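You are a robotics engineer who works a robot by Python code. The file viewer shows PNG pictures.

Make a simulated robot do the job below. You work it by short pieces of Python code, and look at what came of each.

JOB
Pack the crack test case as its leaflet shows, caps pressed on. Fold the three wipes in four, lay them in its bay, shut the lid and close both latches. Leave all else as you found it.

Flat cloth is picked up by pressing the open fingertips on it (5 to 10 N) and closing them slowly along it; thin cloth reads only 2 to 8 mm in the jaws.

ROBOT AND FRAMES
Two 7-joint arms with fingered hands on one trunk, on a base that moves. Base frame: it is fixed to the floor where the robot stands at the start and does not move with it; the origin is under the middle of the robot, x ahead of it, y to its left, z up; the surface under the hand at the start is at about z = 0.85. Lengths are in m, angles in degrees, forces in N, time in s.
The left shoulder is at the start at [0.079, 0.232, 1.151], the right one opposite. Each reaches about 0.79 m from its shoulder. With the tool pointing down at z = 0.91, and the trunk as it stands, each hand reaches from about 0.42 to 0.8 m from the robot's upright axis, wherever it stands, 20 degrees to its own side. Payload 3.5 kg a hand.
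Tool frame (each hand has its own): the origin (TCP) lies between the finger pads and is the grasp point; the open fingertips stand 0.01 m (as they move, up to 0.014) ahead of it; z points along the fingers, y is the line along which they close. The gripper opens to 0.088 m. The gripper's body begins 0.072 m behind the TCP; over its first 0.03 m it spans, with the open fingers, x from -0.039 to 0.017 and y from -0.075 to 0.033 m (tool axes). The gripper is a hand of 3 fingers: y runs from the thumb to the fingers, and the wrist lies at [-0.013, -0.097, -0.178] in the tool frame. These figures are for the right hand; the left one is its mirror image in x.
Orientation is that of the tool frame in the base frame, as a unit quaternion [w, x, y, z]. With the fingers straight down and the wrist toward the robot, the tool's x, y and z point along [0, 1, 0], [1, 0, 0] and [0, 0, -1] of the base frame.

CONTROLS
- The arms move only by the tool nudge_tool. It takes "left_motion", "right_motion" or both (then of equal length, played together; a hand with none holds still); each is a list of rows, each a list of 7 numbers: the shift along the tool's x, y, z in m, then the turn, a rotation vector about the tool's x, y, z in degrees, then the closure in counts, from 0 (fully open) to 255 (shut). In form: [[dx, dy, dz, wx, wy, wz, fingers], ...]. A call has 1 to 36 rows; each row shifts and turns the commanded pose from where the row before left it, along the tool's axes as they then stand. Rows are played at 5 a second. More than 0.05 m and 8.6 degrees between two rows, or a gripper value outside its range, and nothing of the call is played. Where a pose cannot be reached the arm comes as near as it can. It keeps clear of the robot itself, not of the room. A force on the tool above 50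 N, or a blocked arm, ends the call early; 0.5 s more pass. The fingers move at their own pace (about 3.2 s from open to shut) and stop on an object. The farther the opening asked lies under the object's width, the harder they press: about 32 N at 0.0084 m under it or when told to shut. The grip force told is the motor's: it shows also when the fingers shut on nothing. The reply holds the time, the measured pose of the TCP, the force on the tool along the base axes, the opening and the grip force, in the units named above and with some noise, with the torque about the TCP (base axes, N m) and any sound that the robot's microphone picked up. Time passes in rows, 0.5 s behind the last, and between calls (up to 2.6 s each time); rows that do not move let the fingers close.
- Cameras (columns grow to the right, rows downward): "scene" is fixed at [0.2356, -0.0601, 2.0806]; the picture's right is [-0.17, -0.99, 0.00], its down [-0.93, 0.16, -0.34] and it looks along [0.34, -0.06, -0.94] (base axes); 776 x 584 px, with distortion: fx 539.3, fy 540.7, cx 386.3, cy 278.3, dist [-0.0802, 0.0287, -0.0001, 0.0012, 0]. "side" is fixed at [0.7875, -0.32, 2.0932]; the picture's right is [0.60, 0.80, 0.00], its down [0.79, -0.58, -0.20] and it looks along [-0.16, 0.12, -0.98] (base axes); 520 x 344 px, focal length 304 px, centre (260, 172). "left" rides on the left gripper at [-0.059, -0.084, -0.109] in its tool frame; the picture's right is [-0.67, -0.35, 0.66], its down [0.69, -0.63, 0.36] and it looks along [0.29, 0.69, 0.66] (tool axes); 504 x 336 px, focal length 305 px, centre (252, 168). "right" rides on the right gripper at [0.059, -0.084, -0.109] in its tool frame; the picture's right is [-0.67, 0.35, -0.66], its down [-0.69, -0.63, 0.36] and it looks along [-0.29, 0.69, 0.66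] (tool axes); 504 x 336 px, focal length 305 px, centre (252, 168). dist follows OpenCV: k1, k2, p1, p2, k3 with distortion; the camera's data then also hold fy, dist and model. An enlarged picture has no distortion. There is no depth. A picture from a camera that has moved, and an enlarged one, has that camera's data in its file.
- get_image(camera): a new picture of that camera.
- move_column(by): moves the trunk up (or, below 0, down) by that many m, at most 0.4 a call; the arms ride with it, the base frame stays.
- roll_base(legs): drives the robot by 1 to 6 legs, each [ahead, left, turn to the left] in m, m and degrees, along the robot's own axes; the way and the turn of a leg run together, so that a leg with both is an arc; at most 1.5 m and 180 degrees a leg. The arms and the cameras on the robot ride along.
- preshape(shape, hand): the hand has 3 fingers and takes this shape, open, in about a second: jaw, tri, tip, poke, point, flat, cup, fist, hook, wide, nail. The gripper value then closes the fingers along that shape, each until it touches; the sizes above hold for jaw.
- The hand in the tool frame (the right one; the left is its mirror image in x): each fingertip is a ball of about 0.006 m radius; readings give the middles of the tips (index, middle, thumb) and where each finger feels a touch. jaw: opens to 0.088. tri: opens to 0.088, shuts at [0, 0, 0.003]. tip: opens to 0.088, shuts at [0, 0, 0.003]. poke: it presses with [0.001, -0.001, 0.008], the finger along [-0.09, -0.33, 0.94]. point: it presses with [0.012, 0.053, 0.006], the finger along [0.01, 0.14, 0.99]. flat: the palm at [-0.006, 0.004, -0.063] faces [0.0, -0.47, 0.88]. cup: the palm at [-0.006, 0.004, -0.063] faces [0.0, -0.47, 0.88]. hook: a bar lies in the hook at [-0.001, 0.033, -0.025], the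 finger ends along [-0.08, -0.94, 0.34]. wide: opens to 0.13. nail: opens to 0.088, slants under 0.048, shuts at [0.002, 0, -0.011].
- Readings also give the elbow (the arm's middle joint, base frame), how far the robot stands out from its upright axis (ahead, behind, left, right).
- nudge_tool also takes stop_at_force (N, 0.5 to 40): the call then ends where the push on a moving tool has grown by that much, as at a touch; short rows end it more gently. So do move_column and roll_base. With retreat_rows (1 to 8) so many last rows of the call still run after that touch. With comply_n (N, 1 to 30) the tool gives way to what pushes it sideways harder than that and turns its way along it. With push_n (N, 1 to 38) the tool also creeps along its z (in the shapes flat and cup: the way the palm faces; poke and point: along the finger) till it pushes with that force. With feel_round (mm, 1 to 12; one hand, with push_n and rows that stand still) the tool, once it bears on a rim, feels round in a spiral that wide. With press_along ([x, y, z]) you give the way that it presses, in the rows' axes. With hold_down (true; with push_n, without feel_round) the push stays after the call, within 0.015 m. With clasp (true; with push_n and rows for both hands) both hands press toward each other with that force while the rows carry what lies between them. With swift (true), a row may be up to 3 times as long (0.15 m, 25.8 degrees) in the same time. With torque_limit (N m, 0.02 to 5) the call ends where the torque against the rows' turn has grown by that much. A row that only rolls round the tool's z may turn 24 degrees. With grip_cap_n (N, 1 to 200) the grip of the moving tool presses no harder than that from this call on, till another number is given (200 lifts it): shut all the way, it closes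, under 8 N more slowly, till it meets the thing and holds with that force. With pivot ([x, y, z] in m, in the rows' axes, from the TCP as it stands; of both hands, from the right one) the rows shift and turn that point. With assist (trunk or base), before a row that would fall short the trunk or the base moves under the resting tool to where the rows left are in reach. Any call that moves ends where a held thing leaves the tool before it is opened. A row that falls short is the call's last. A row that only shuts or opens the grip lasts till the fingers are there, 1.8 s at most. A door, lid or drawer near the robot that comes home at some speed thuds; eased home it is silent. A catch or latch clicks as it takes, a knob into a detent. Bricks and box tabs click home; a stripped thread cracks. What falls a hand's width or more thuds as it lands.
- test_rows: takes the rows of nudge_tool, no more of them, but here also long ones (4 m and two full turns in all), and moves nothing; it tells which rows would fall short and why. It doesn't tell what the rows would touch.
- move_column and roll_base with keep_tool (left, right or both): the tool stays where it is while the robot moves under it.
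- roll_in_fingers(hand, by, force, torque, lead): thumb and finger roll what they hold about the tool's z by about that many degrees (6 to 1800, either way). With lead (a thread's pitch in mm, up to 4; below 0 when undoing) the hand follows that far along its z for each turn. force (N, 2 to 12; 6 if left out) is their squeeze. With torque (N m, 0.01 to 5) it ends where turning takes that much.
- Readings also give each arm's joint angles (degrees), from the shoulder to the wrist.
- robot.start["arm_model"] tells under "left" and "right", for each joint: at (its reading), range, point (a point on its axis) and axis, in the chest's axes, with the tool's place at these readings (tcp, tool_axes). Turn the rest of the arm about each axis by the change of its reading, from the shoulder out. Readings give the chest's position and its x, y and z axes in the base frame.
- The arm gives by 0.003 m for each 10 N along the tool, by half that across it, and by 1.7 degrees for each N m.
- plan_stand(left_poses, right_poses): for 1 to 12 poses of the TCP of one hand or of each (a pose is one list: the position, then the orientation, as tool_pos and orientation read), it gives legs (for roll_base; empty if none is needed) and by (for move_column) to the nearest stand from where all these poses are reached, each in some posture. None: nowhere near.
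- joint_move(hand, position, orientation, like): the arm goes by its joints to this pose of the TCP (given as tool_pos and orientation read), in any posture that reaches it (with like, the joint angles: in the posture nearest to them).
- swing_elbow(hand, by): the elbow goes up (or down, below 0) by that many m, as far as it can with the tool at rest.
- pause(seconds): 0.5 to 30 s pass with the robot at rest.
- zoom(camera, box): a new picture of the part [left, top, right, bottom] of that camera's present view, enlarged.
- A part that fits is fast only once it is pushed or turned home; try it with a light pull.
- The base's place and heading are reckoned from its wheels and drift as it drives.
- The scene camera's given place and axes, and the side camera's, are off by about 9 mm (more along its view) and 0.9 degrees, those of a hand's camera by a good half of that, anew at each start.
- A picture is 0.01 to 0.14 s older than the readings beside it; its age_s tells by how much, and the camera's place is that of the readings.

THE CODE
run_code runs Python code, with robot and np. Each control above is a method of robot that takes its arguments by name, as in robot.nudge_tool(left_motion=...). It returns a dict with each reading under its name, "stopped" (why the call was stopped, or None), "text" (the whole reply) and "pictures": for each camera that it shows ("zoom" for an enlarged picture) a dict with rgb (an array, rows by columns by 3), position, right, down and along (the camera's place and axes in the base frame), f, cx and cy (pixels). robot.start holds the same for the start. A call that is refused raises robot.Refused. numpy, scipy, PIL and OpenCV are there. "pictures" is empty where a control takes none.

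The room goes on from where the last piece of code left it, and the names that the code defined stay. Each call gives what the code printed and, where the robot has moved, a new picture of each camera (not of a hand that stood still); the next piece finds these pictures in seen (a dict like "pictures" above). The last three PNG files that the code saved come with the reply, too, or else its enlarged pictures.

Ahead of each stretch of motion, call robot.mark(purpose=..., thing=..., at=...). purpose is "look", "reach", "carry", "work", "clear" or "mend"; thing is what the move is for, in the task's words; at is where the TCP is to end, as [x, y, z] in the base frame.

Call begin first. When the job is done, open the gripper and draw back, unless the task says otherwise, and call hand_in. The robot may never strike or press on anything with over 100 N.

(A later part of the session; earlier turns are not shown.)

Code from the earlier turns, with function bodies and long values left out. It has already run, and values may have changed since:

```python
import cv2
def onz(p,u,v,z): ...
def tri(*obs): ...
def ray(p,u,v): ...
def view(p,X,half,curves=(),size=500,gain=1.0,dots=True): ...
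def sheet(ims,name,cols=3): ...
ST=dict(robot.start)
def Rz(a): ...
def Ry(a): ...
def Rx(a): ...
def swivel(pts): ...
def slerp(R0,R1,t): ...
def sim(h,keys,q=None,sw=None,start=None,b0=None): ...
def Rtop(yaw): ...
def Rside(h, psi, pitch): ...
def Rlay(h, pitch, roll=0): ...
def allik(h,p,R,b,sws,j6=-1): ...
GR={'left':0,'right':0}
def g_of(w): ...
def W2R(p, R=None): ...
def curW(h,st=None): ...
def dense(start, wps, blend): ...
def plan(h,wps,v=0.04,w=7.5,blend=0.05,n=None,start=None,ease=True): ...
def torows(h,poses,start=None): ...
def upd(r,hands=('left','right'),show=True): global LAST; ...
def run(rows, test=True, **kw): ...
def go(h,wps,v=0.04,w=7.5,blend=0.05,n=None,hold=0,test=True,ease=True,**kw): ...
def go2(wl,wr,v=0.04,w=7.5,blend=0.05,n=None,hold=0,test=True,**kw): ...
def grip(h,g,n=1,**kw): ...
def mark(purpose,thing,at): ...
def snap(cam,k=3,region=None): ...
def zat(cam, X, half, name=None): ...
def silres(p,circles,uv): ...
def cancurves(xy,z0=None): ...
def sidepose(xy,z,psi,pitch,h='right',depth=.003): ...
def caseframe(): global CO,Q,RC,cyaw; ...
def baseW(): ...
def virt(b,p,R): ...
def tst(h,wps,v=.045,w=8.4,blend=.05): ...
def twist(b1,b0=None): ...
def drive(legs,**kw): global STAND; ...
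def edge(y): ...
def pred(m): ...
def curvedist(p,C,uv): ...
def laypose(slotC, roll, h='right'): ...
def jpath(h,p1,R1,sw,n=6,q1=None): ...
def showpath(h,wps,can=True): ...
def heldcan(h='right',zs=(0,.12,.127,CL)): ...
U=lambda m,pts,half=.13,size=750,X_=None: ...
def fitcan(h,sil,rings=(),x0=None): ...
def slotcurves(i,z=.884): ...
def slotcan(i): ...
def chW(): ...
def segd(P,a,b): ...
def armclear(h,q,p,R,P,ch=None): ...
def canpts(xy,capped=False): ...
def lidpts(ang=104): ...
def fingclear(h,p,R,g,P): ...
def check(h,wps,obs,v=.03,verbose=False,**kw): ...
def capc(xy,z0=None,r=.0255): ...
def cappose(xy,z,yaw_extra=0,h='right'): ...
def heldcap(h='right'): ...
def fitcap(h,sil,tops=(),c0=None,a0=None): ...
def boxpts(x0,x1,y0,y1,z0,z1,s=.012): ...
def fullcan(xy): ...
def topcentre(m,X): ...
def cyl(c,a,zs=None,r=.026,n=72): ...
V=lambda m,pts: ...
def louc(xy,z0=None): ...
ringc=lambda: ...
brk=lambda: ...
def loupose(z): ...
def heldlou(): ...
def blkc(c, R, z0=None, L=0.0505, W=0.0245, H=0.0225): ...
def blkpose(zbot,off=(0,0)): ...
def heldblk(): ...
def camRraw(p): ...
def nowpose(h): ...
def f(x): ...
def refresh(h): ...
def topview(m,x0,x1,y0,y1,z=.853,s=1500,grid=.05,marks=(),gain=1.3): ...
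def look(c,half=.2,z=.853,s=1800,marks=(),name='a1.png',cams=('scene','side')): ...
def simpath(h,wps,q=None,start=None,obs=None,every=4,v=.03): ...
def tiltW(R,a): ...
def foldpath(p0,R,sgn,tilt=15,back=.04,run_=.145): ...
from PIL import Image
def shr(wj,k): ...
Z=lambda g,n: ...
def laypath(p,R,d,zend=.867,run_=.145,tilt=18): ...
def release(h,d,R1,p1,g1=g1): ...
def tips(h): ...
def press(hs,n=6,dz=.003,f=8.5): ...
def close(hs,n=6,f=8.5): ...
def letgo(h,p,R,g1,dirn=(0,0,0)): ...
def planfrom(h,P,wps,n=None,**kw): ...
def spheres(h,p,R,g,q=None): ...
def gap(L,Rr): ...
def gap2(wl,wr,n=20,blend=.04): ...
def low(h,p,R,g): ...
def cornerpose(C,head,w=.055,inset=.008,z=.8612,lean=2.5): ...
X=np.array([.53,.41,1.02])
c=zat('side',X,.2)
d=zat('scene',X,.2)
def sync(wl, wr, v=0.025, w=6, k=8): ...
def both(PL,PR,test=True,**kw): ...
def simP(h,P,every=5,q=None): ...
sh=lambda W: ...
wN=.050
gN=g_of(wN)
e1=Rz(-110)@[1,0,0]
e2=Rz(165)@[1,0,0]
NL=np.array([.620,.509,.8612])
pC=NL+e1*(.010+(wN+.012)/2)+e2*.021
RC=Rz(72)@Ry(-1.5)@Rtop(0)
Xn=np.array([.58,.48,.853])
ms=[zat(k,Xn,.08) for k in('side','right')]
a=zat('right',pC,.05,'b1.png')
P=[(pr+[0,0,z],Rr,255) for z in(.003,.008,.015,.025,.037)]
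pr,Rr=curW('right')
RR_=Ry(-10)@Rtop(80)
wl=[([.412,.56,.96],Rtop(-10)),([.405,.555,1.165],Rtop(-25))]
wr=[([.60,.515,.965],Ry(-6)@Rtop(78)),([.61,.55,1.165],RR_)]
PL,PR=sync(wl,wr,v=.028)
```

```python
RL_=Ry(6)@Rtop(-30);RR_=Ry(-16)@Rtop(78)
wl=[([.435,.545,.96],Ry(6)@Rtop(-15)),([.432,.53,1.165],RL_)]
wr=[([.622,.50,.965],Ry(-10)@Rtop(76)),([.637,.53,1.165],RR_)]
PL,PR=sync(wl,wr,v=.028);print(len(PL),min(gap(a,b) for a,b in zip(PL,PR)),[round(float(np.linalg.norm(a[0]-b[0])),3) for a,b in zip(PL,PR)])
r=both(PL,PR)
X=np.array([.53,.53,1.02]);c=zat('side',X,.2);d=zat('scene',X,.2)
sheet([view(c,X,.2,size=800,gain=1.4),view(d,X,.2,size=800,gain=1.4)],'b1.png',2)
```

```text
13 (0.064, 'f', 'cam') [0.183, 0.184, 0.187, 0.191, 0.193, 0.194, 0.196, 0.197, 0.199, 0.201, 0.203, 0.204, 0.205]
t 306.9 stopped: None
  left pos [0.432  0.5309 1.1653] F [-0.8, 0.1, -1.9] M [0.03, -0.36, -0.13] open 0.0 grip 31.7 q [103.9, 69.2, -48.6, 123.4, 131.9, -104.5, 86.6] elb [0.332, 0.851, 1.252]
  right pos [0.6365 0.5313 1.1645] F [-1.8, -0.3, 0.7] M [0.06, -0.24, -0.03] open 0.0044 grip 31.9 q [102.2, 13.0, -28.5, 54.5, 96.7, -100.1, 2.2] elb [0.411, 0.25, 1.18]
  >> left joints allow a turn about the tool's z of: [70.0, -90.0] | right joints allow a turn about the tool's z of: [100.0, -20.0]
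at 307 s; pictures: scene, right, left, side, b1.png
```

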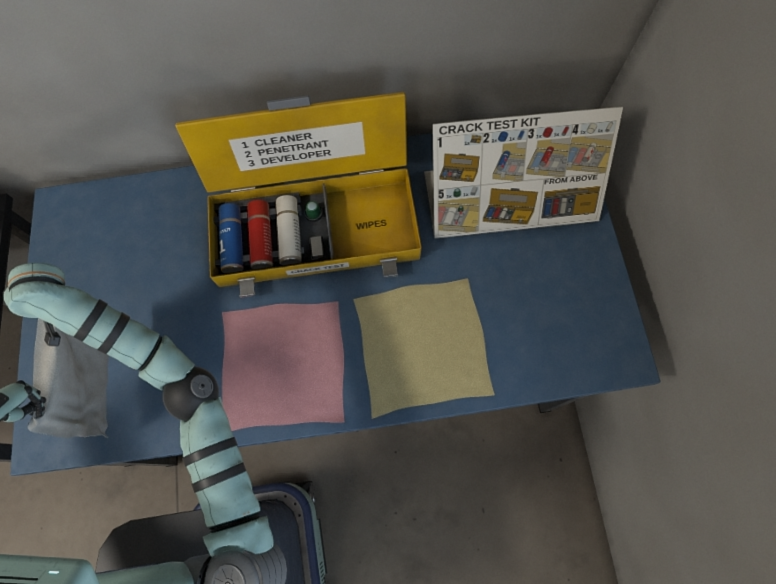

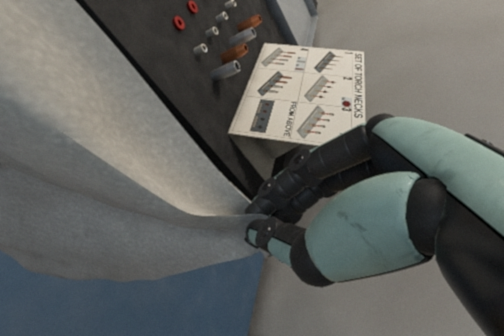

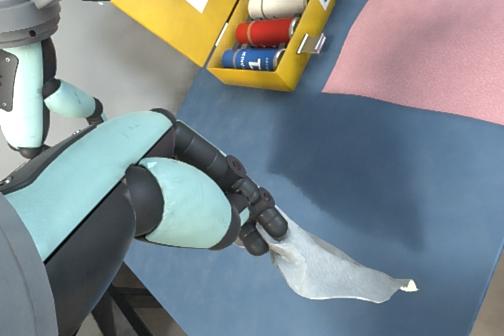

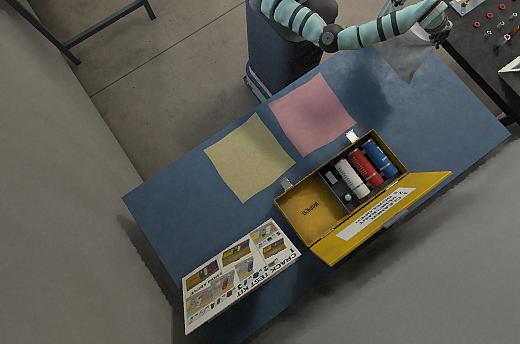

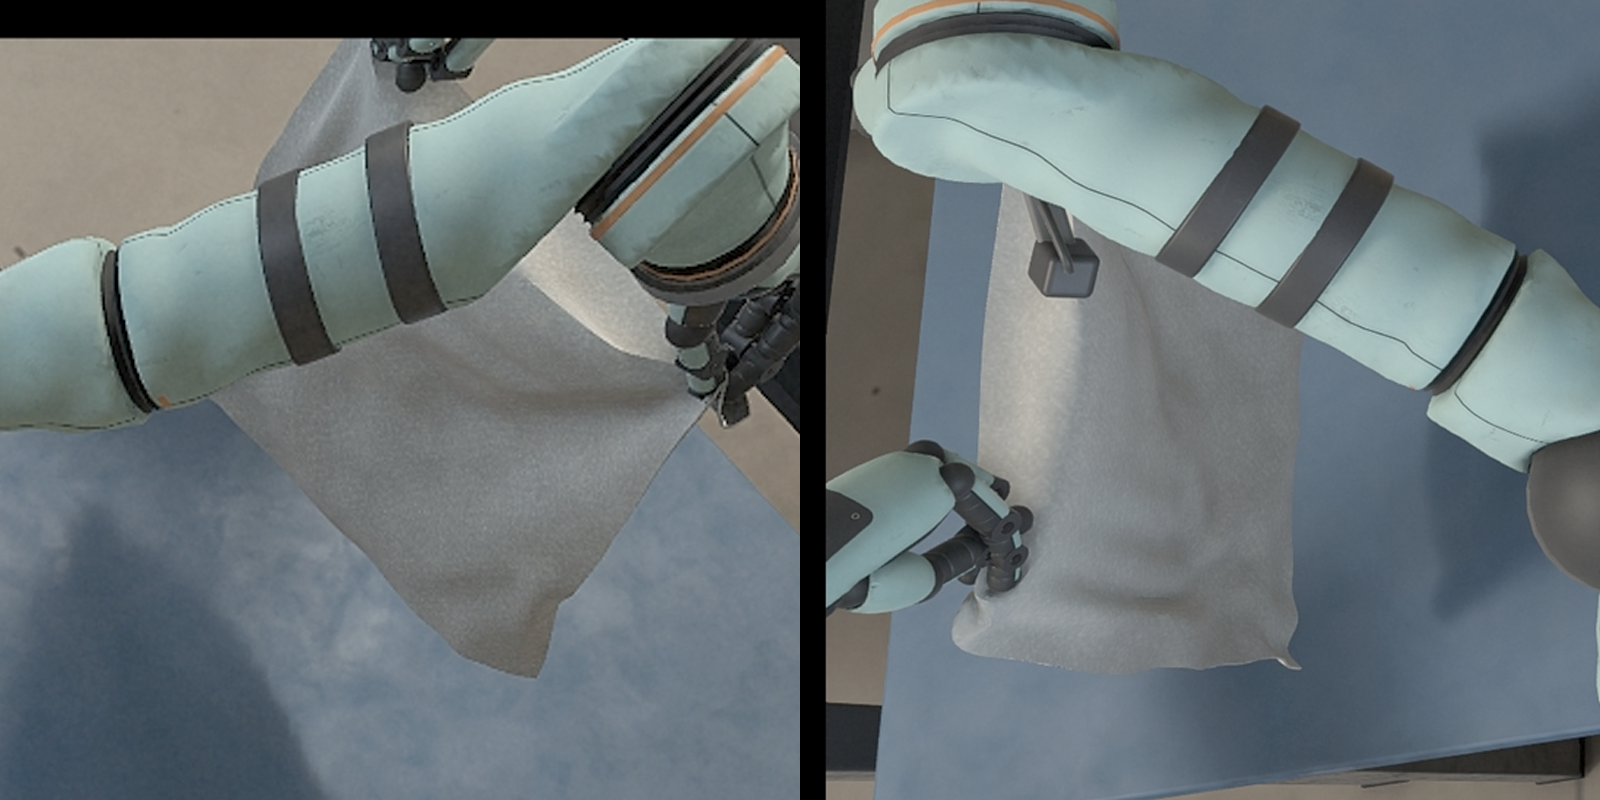

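```python
A=zat('scene',[.53,.53,.98],.2);B=zat('side',[.53,.53,.98],.2);C=snap('left',2);D=snap('right',2)
def gv(m,g=1.4): return (255*(m['rgb']/255.)**(1/g)).astype(np.uint8)
Image.fromarray(cv2.resize(gv(A),None,fx=2,fy=2,interpolation=cv2.INTER_CUBIC)).save('b1.png')
Image.fromarray(cv2.resize(gv(B),None,fx=3,fy=3,interpolation=cv2.INTER_CUBIC)).save('b2.png')
sheet([gv(C,1.1)[:670,:960],gv(D)[:670,:960]],'b3.png',2)
```

```text
at 309 s; pictures: b1.png, b2.png, b3.png
```

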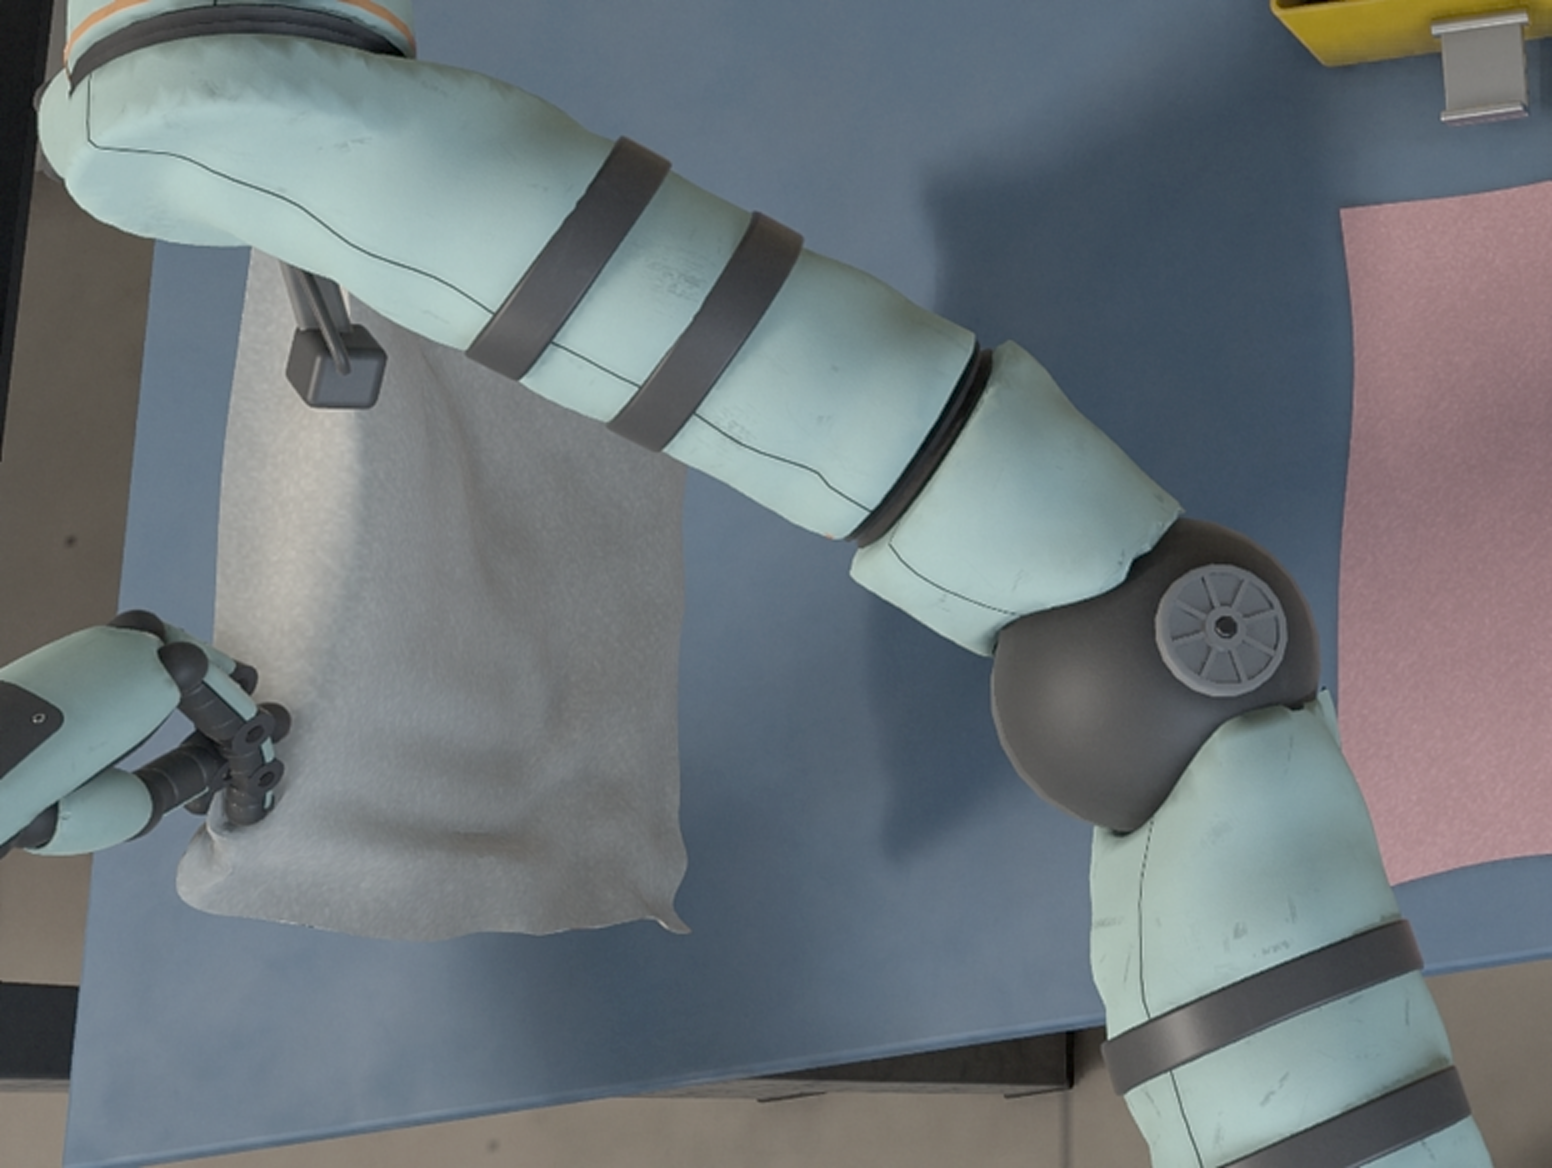

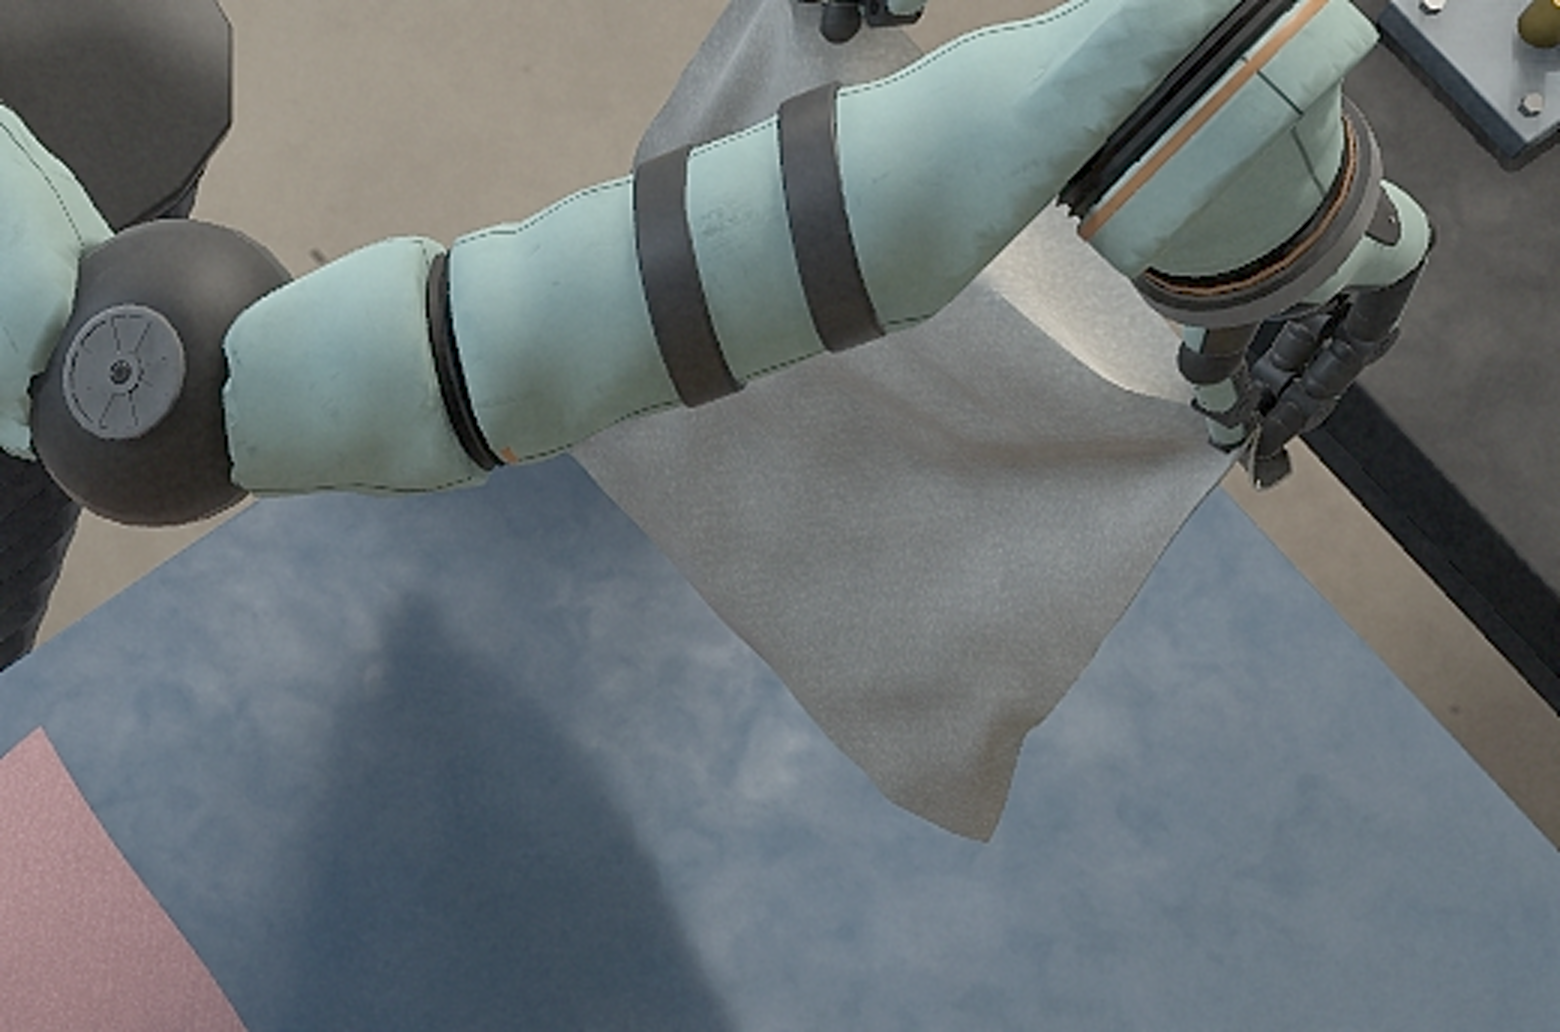

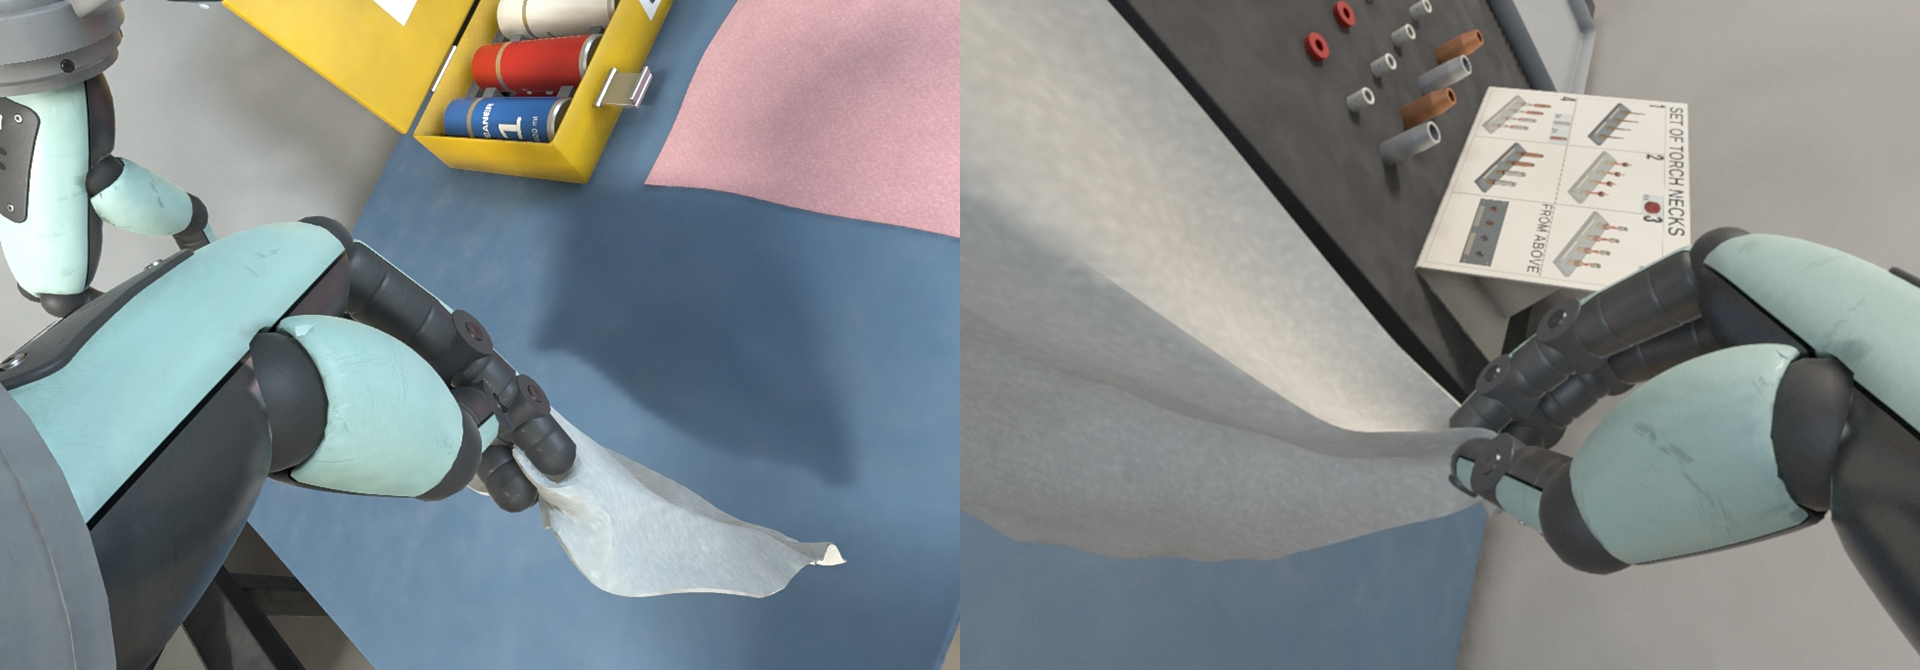

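```python
print(tri((A,688/2,932/2),(C,843,560)))
o,d=ray(B,988/3,841/3)
for z in(.88,.90,.92,.94,.96): print(z,np.round(onz(B,988/3,841/3,z),3),np.round(onz(A,683/2,500/2,z),3),np.round(onz(A,680/2,760/2,z),3))
print(tri((A,178/2,885/2),(C,610,592)))
```

```text
(array([0.4047, 0.5237, 0.9196]), [0.00018789903116019083, 0.00018789903116012442])
0.88 [0.67  0.575 0.88 ] [0.58  0.547 0.88 ] [0.476 0.547 0.88 ]
0.9 [0.672 0.56  0.9  ] [0.574 0.537 0.9  ] [0.472 0.537 0.9  ]
0.92 [0.674 0.545 0.92 ] [0.568 0.527 0.92 ] [0.468 0.527 0.92 ]
0.94 [0.676 0.531 0.94 ] [0.563 0.517 0.94 ] [0.464 0.517 0.94 ]
0.96 [0.678 0.516 0.96 ] [0.557 0.507 0.96 ] [0.46  0.507 0.96 ]
(array([0.4081, 0.5536, 1.1554]), [0.0027108913999059504, 0.002710891399905849])
at 309 s; pictures: none, as the robot has not moved
```

```python
mark('work','white wipe',[.64,.45,.885])
RL_=Ry(4)@Rtop(-40);RR_=Ry(-10)@Rtop(85)
wl=[([.427,.515,1.125],RL_),([.422,.47,1.08],RL_),([.42,.35,.985],RL_)]
wr=[([.638,.515,1.11],Ry(-14)@Rtop(82)),([.64,.47,1.06],RR_),([.64,.35,.965],RR_)]
PL,PR=sync(wl,wr,v=.022);print(len(PL),min(gap(a,b) for a,b in zip(PL,PR)))
simP('left',PL);simP('right',PR)
r=both(PL,PR)
ms=look((0.54,0.43),0.19,s=2400,name='b1.png')
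```

```text
15 (0.065, 'f', 'cam')
l 4 [0.425 0.496 1.106] [ 94.  62. -48. 129. 119. -98.  81.] e0.000 elb [0.35 0.84 1.2 ]
l 9 [0.421 0.417 1.038] [ 93.  45. -58. 127. 101. -97.  93.] e0.000 elb [0.4  0.77 1.17]
l 14 [0.42  0.35  0.985] [ 91.  31. -66. 119.  89. -97.  97.] e0.000 elb [0.42 0.7  1.13]
r 4 [0.639 0.496 1.089] [  91.   16.  -28.   60.  100. -101.   -4.] e0.000 elb [0.42 0.23 1.12]
r 9 [0.64  0.417 1.018] [  77.   23.  -26.   70.  103. -103.  -10.] e0.000 elb [0.41 0.16 1.07]
r 14 [0.64  0.35  0.965] [  67.   29.  -23.   75.  104. -103.  -17.] e0.000 elb [0.39 0.12 1.03]
t 312.8 stopped: None
  left pos [0.4196 0.3487 0.9854] F [-0.5, -0.2, 4.0] M [0.22, 0.0, -0.09] open 0.0 grip 32.0 q [92.3, 31.2, -65.4, 119.8, 90.7, -97.8, 98.2] elb [0.421, 0.695, 1.136]
  right pos [0.6404 0.3485 0.965 ] F [-2.1, 0.2, 2.1] M [-0.04, -0.23, -0.12] open 0.0044 grip 31.9 q [67.1, 28.8, -22.2, 76.5, 104.0, -103.6, -15.1] elb [0.383, 0.112, 1.023]
  >> left joints allow a turn about the tool's z of: [120.0, -80.0] | right joints allow a turn about the tool's z of: [100.0, -60.0]
at 313 s; pictures: scene, right, left, side, b1.png
```

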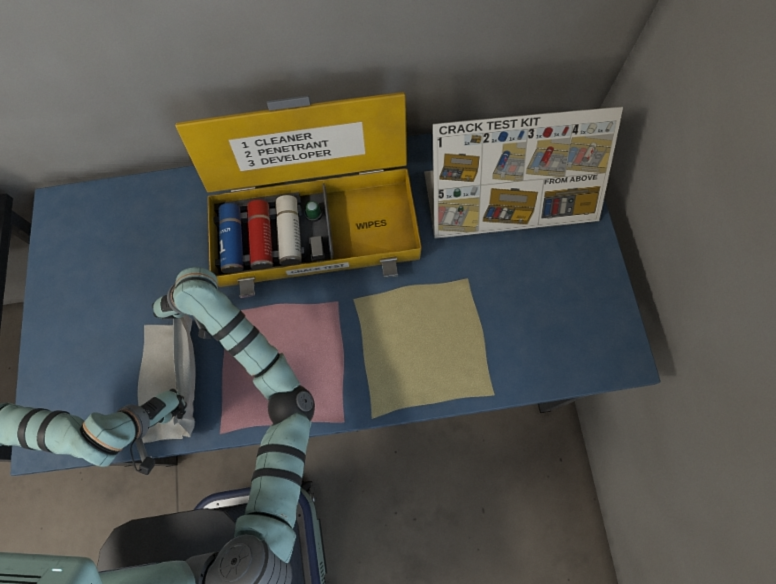

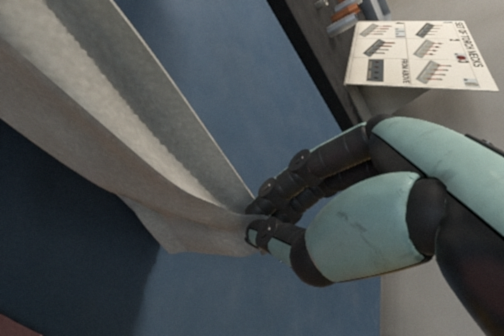

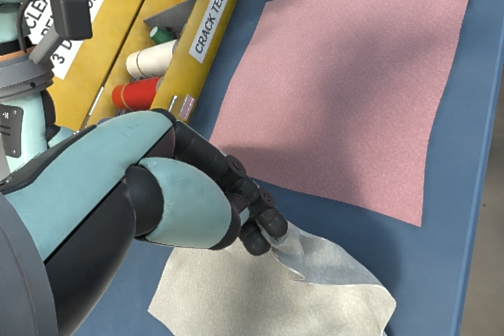

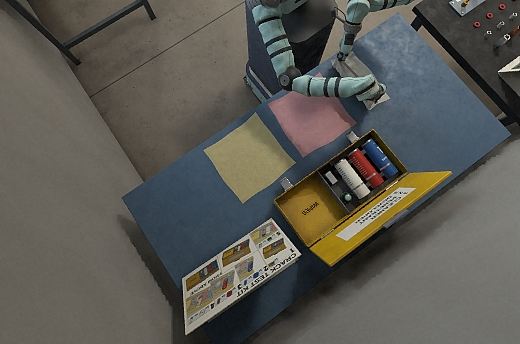

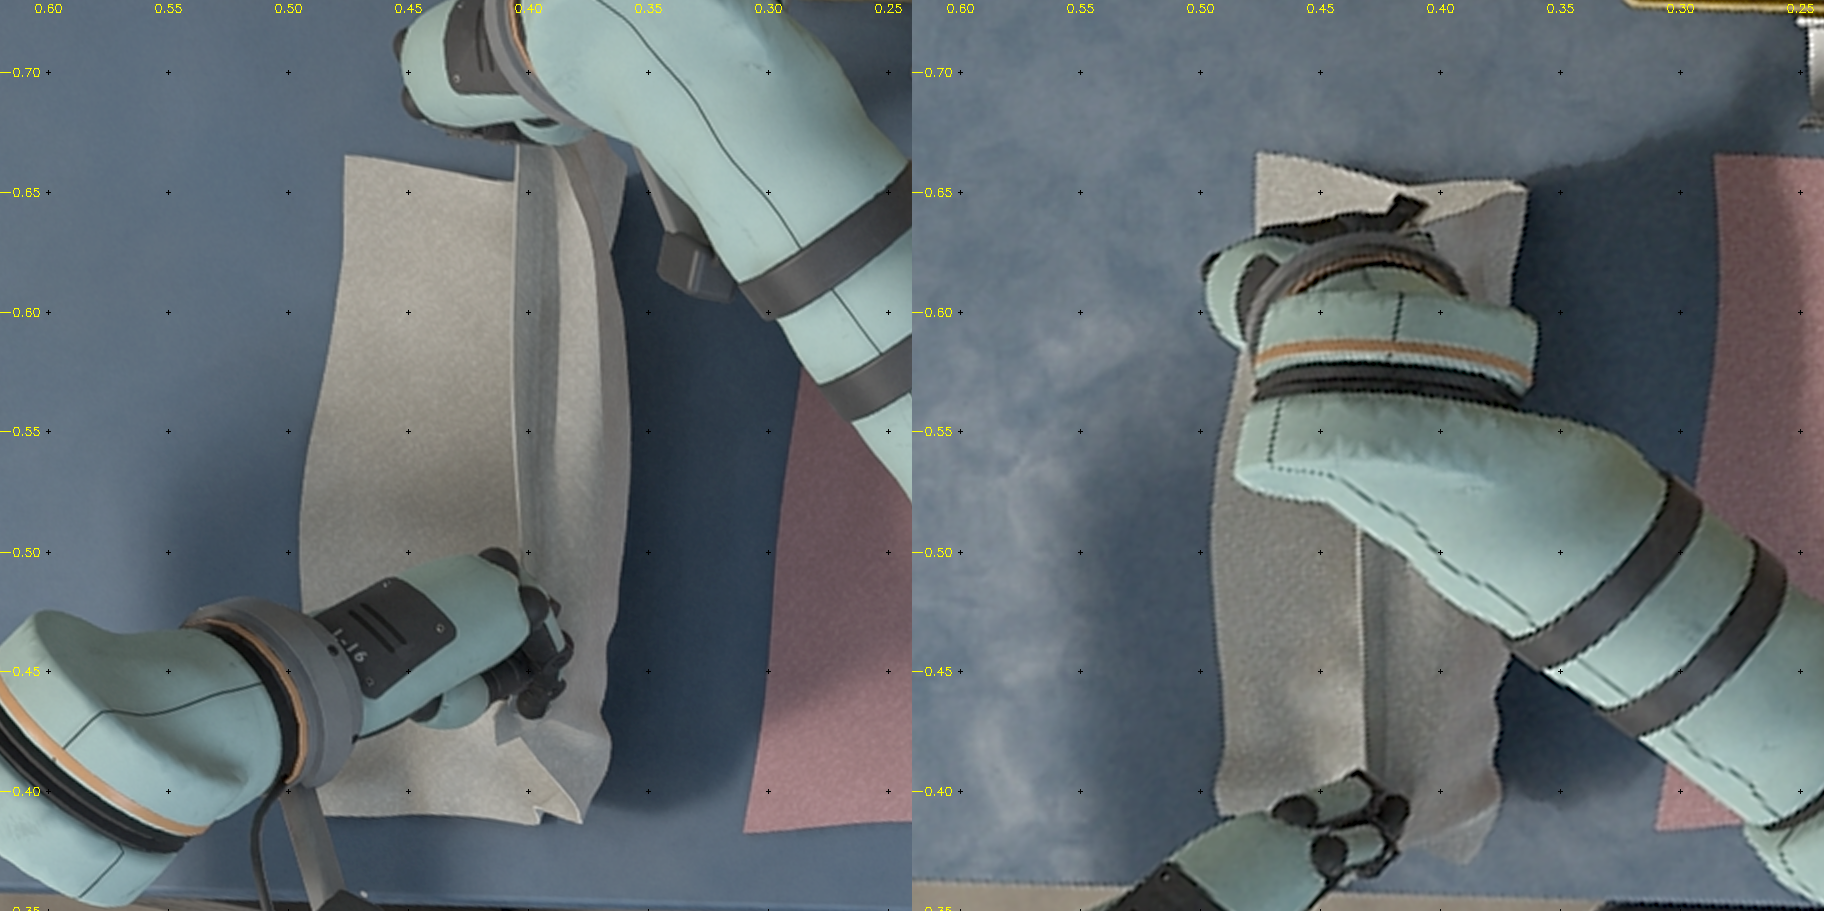

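```python
RL_=Ry(3)@Rtop(-30);RR_=Ry(-4)@Rtop(88)
wl=[([.419,.41,.965],RL_),([.417,.462,.922],RL_),([.416,.486,.880],RL_)]
wr=[([.639,.40,.947],RR_),([.638,.44,.912],RR_),([.637,.459,.876],RR_)]
PL,PR=sync(wl,wr,v=.022);print(len(PL),min(gap(a,b) for a,b in zip(PL,PR)))
simP('left',PL);simP('right',PR)
r=both(PL,PR);print(tips('left'),tips('right'))
ms=look((0.54,0.43),0.19,s=2400,name='b1.png')
a=zat('left',curW('left')[0],.05);b=zat('right',curW('right')[0],.05);sheet([gv(a,1.1),gv(b)],'b2.png',2)
```

```text
11 (0.098, 'f', 'cam')
l 4 [0.419 0.422 0.955] [  87.   42.  -69.  131.   85. -101.  109.] e0.000 elb [0.4  0.76 1.12]
l 9 [0.416 0.483 0.885] [ 71.  52. -71. 136.  69. -93.  99.] e0.000 elb [0.36 0.83 1.07]
l 10 [0.416 0.486 0.88 ] [ 70.  52. -71. 136.  68. -92.  99.] e0.000 elb [0.36 0.83 1.07]
r 4 [0.639 0.409 0.939] [  72.   20.  -26.   63.  103. -103.  -18.] e0.000 elb [0.4  0.17 1.03]
r 9 [0.637 0.457 0.88 ] [ 71.  12. -28.  54.  94. -93. -26.] e0.000 elb [0.39 0.21 1.01]
r 10 [0.637 0.459 0.876] [ 71.  11. -28.  54.  93. -92. -27.] e0.000 elb [0.39 0.21 1.01]
t 315.8 stopped: None
  left pos [0.4173 0.4858 0.8797] F [0.9, 0.2, 1.3] M [0.02, 0.07, -0.01] open 0.0 grip 32.4 q [70.5, 52.6, -71.6, 137.0, 67.4, -91.3, 98.9] elb [0.362, 0.828, 1.07]
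  right pos [0.6368 0.4595 0.8763] F [1.1, 0.3, 1.7] M [0.04, 0.08, 0.01] open 0.0044 grip 32.1 q [71.1, 11.9, -28.6, 54.9, 93.9, -92.2, -25.7] elb [0.389, 0.205, 1.013]
  >> left joints allow a turn about the tool's z of: [310.0, -40.0] | right joints allow a turn about the tool's z of: [130.0, -20.0]
[[0.4111 0.4849 0.8812]
 [0.4155 0.4963 0.8832]
 [0.4333 0.4788 0.8866]] [[0.631  0.4682 0.8733]
 [0.6447 0.4656 0.8749]
 [0.6362 0.4586 0.8767]]
at 316 s; pictures: scene, right, left, side, b1.png, b2.png
```

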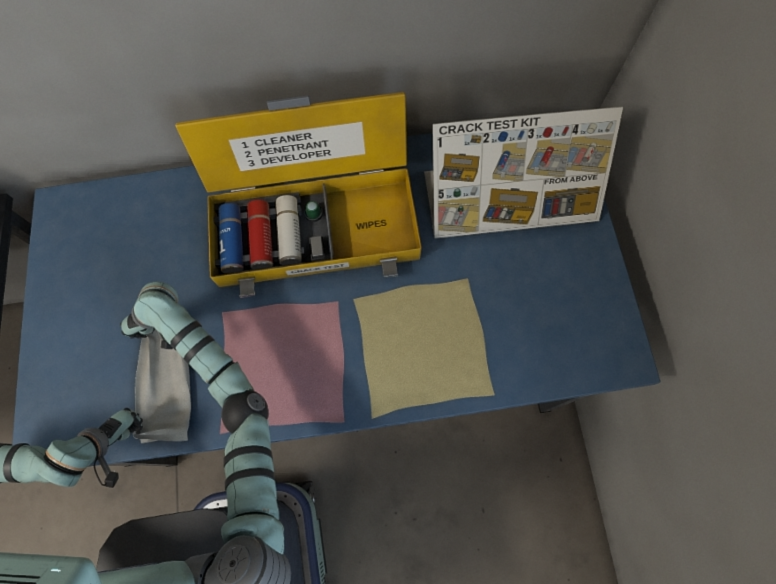

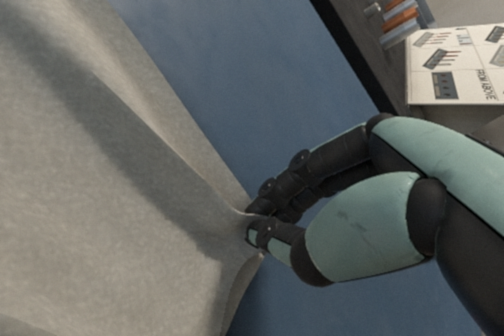

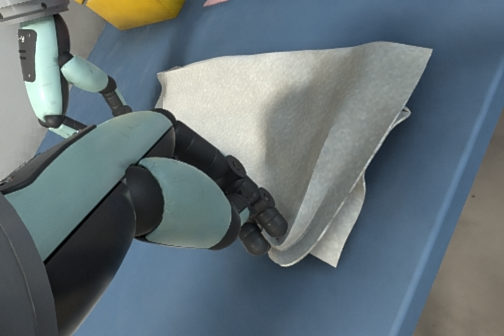

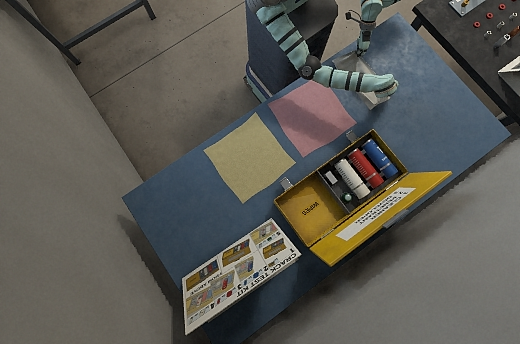

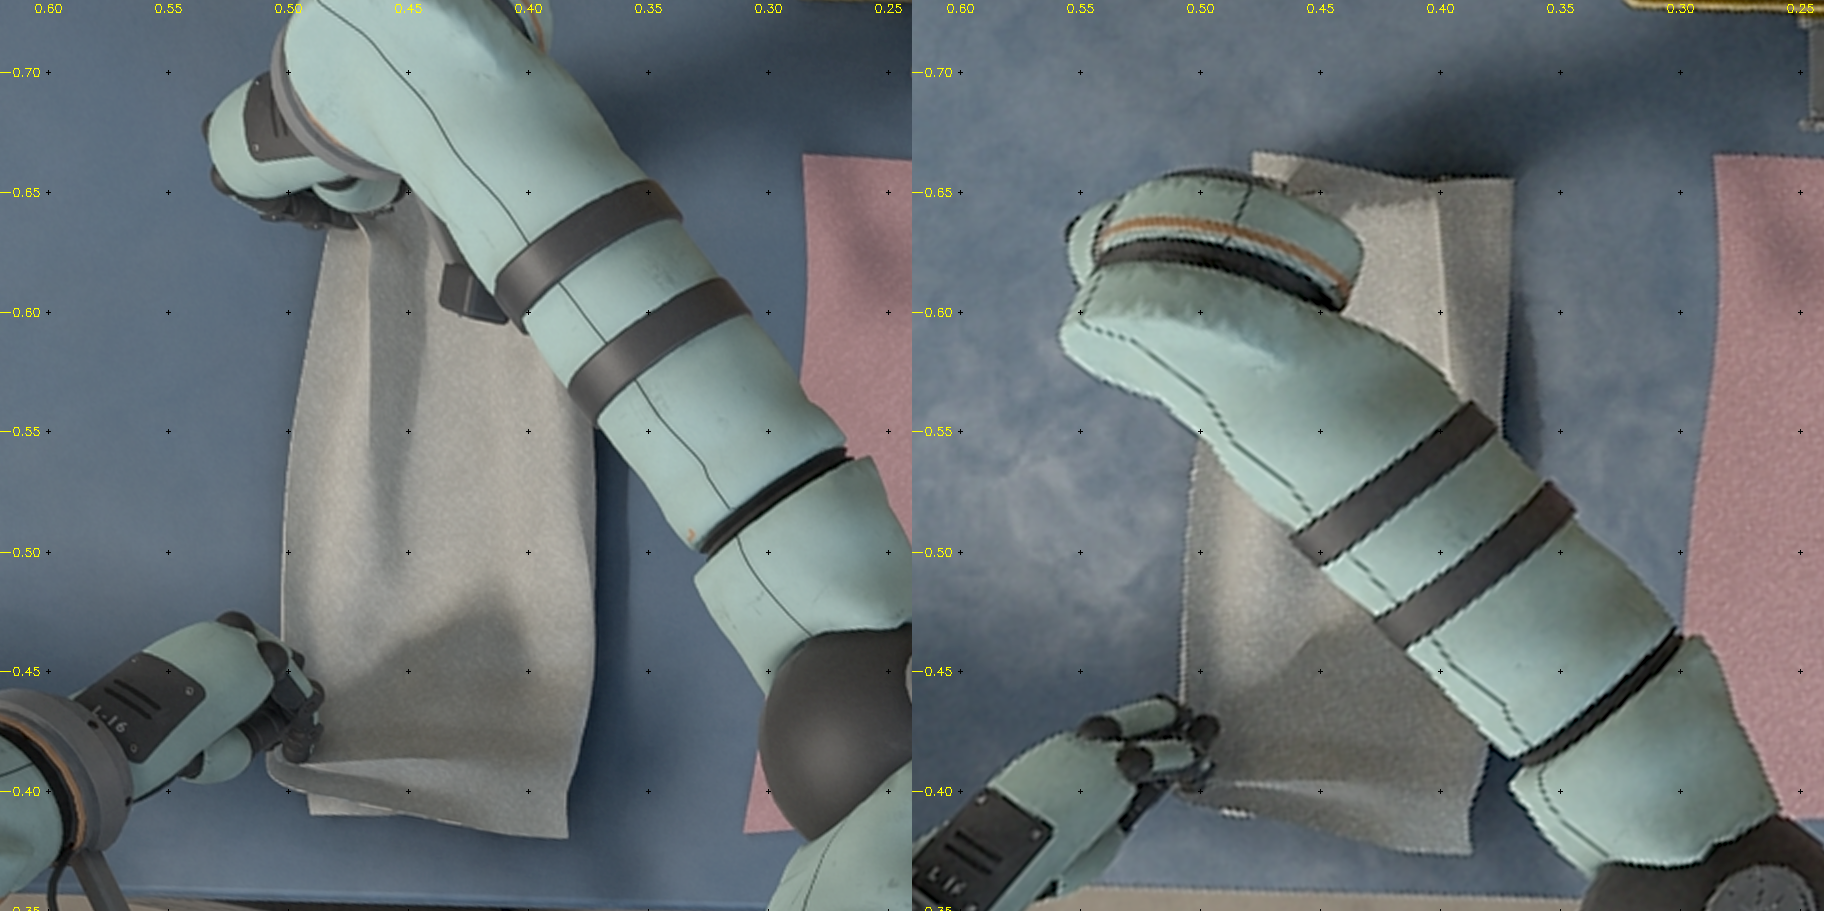

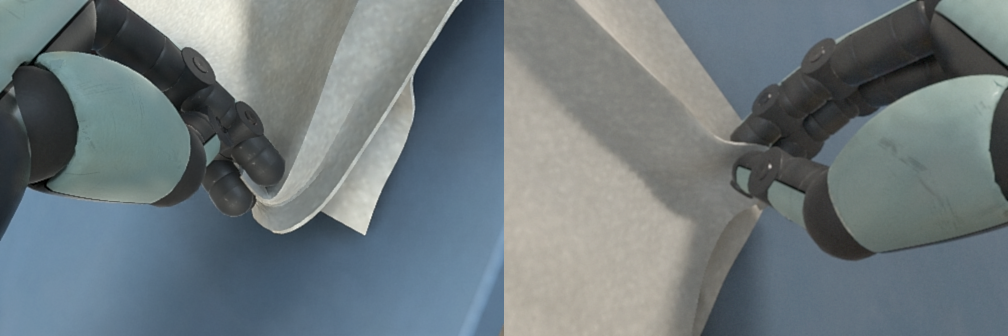

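```python
pl,Rl=curW('left');pr,Rr=curW('right')
al=np.array([.415,.484,.869]);ar=np.array([.638,.460,.8615]);yr=Rr[:,1]*[1,1,0]
PL=[((pl+al)/2,Rl,255),(al,Rl,255),(al,Rl,255)];PR=[(pr*.4+ar*.6,Rr,255),(ar,Rr,255),(ar,Rr,255)]
for i in range(1,11):
    g=242-15*i;PR.append((ar-yr*(.088*15*i/255)/2,Rr,g));PL.append((al+[0,0,.0003*i],Rl,max(255-14*i,165)))
PR+=[PR[-1]];PL+=[PL[-1]]
r=both(PL,PR,False);print(tips('left'),tips('right'))
a=zat('left',curW('left')[0],.05);b=zat('right',curW('right')[0],.06);sheet([gv(a,1.1),gv(b)],'b2.png',2)
```

```text
t 319.1 stopped: None
  left pos [0.4143 0.4834 0.8723] F [1.6, 0.0, 0.8] M [0.09, 0.03, -0.12] open 0.0309 grip 0.0 q [69.5, 51.6, -72.3, 136.7, 65.7, -91.5, 99.3] elb [0.362, 0.826, 1.063]
  right pos [0.6368 0.4349 0.8631] F [-1.3, 0.7, 5.2] M [0.04, -0.1, -0.04] open 0.0356 grip 10.8 q [68.1, 14.3, -27.9, 57.1, 94.8, -92.6, -27.6] elb [0.384, 0.188, 1.002]
  >> left joints allow a turn about the tool's z of: [310.0, -40.0] | right joints allow a turn about the tool's z of: [140.0, -20.0]
[[0.4296 0.4683 0.8686]
 [0.437  0.4803 0.8667]
 [0.3937 0.495  0.8713]] [[0.6335 0.4581 0.8599]
 [0.6464 0.4622 0.8613]
 [0.6361 0.4233 0.8638]]
at 319 s; pictures: scene, right, left, side, b2.png
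```

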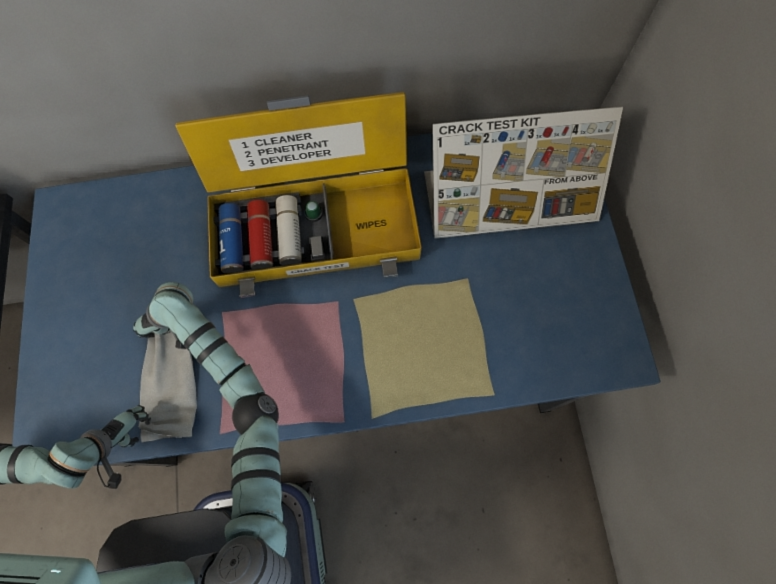

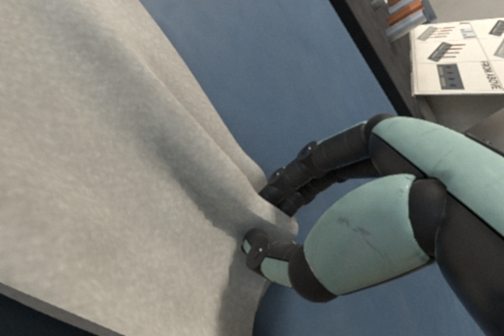

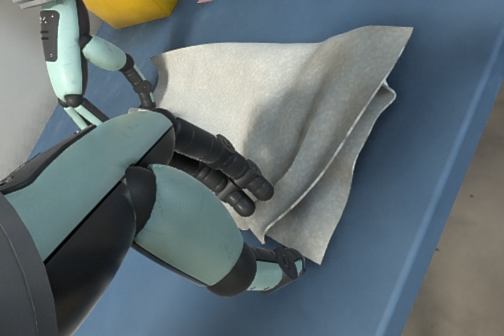

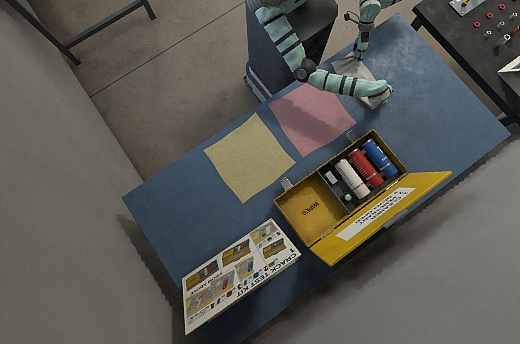

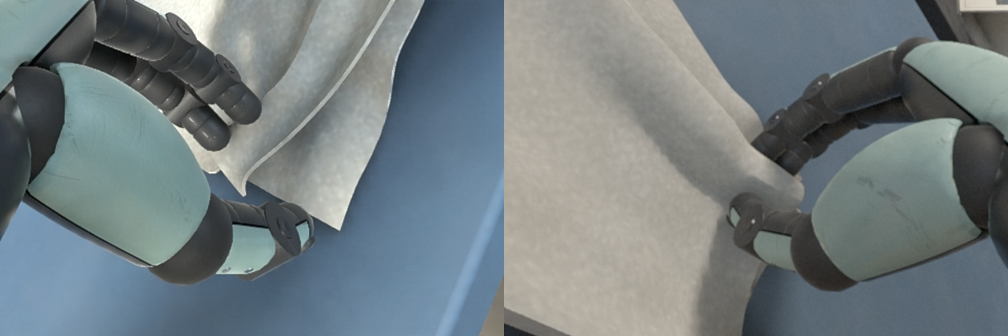

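```python
pl,Rl=curW('left');pr,Rr=curW('right');gl,gr=GR['left'],GR['right'];g0=g_of(.05)
mark('clear','white wipe',[.50,.29,.96])
PL=[(pl+[0,0,z],Rl,gl) for z in(.002,.005,.012,.025)];PR=[(pr+[0,0,z],Rr,gr) for z in(.002,.004,.010,.025)]
PL=planfrom('left',PL,[(pl+[0,0,.06],Rl),([.49,.57,.96],Rtop(-15),g0)],n=10,blend=.03)
PR=planfrom('right',PR,[(pr+[0,0,.06],Rr),([.50,.28,.96],Rtop(20),g0)],n=10,blend=.03)
print(min(gap(a,b) for a,b in zip(PL,PR)))
r=both(PL,PR)
ms=look((0.53,0.43),0.17,s=2600,name='b1.png')
```

```text
(0.117, 'f', 'f')
Traceback (most recent call last):
  File "code150", line 8, in <module>
    r=both(PL,PR)
  File "code139", line 22, in both
    def both(PL,PR,test=True,**kw): return run({'left':torows('left',PL),'right':torows('right',PR)},test,**kw)
                                           ~~~^^^^^^^^^^^^^^^^^^^^^^^^^^^^^^^^^^^^^^^^^^^^^^^^^^^^^^^^^^^^^^^^^
  File "code19", line 68, in run
    r=robot.nudge_tool(**args,**kw)
Refused: row 7 steps farther than a row can; nothing moved
at 319 s; pictures: scene, side
```

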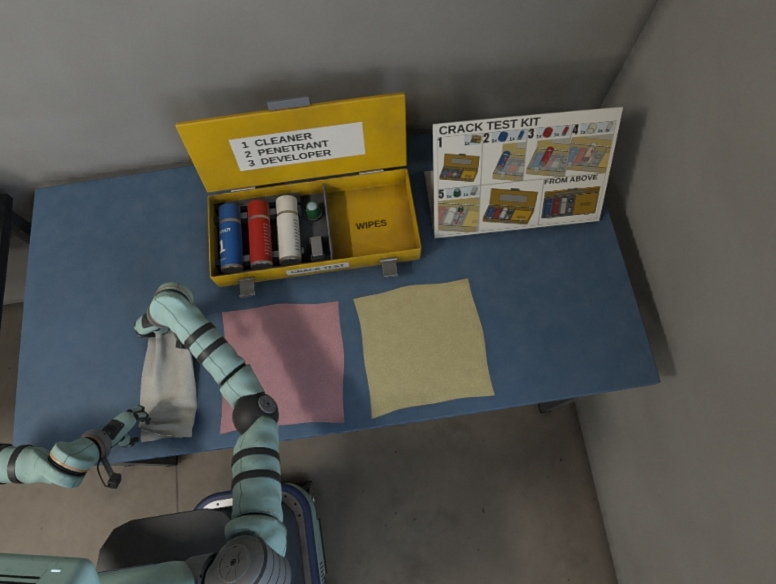

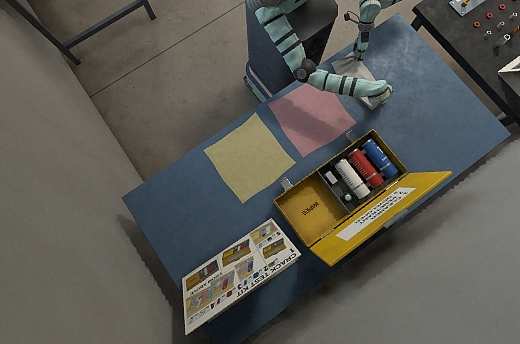

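```python
PL=[(pl+[0,0,z],Rl,gl) for z in(.002,.005,.012,.025)];PR=[(pr+[0,0,z],Rr,gr) for z in(.002,.004,.010,.025)]
PL=planfrom('left',PL,[(pl+[0,0,.06],Rl),([.49,.57,.96],Rtop(-15),g0)],n=12,blend=.03)
PR=planfrom('right',PR,[(pr+[0,0,.06],slerp(Rr,Rtop(20),.15)),([.50,.28,.96],Rtop(20),g0)],n=12,blend=.03)
r=both(PL,PR)
ms=look((0.53,0.43),0.17,s=2600,name='b1.png')
```

```text
t 323.9 stopped: None
  left pos [0.4902 0.5693 0.9596] F [-0.8, -2.8, 1.0] M [0.3, -0.08, 0.17] open 0.0486 grip 0.1 q [76.9, 68.8, -62.7, 133.1, 81.7, -89.8, 96.9] elb [0.329, 0.88, 1.143]
  right pos [0.4997 0.2795 0.9585] F [-0.6, 0.7, 1.8] M [-0.11, -0.02, 0.06] open 0.0502 grip 0.0 q [50.2, 50.1, -28.1, 129.8, 87.2, -115.7, 83.5] elb [0.307, -0.003, 1.007]
  >> left joints allow a turn about the tool's z of: [130.0, -50.0] | right joints allow a turn about the tool's z of: [50.0, -120.0]
at 324 s; pictures: scene, right, left, side, b1.png
```

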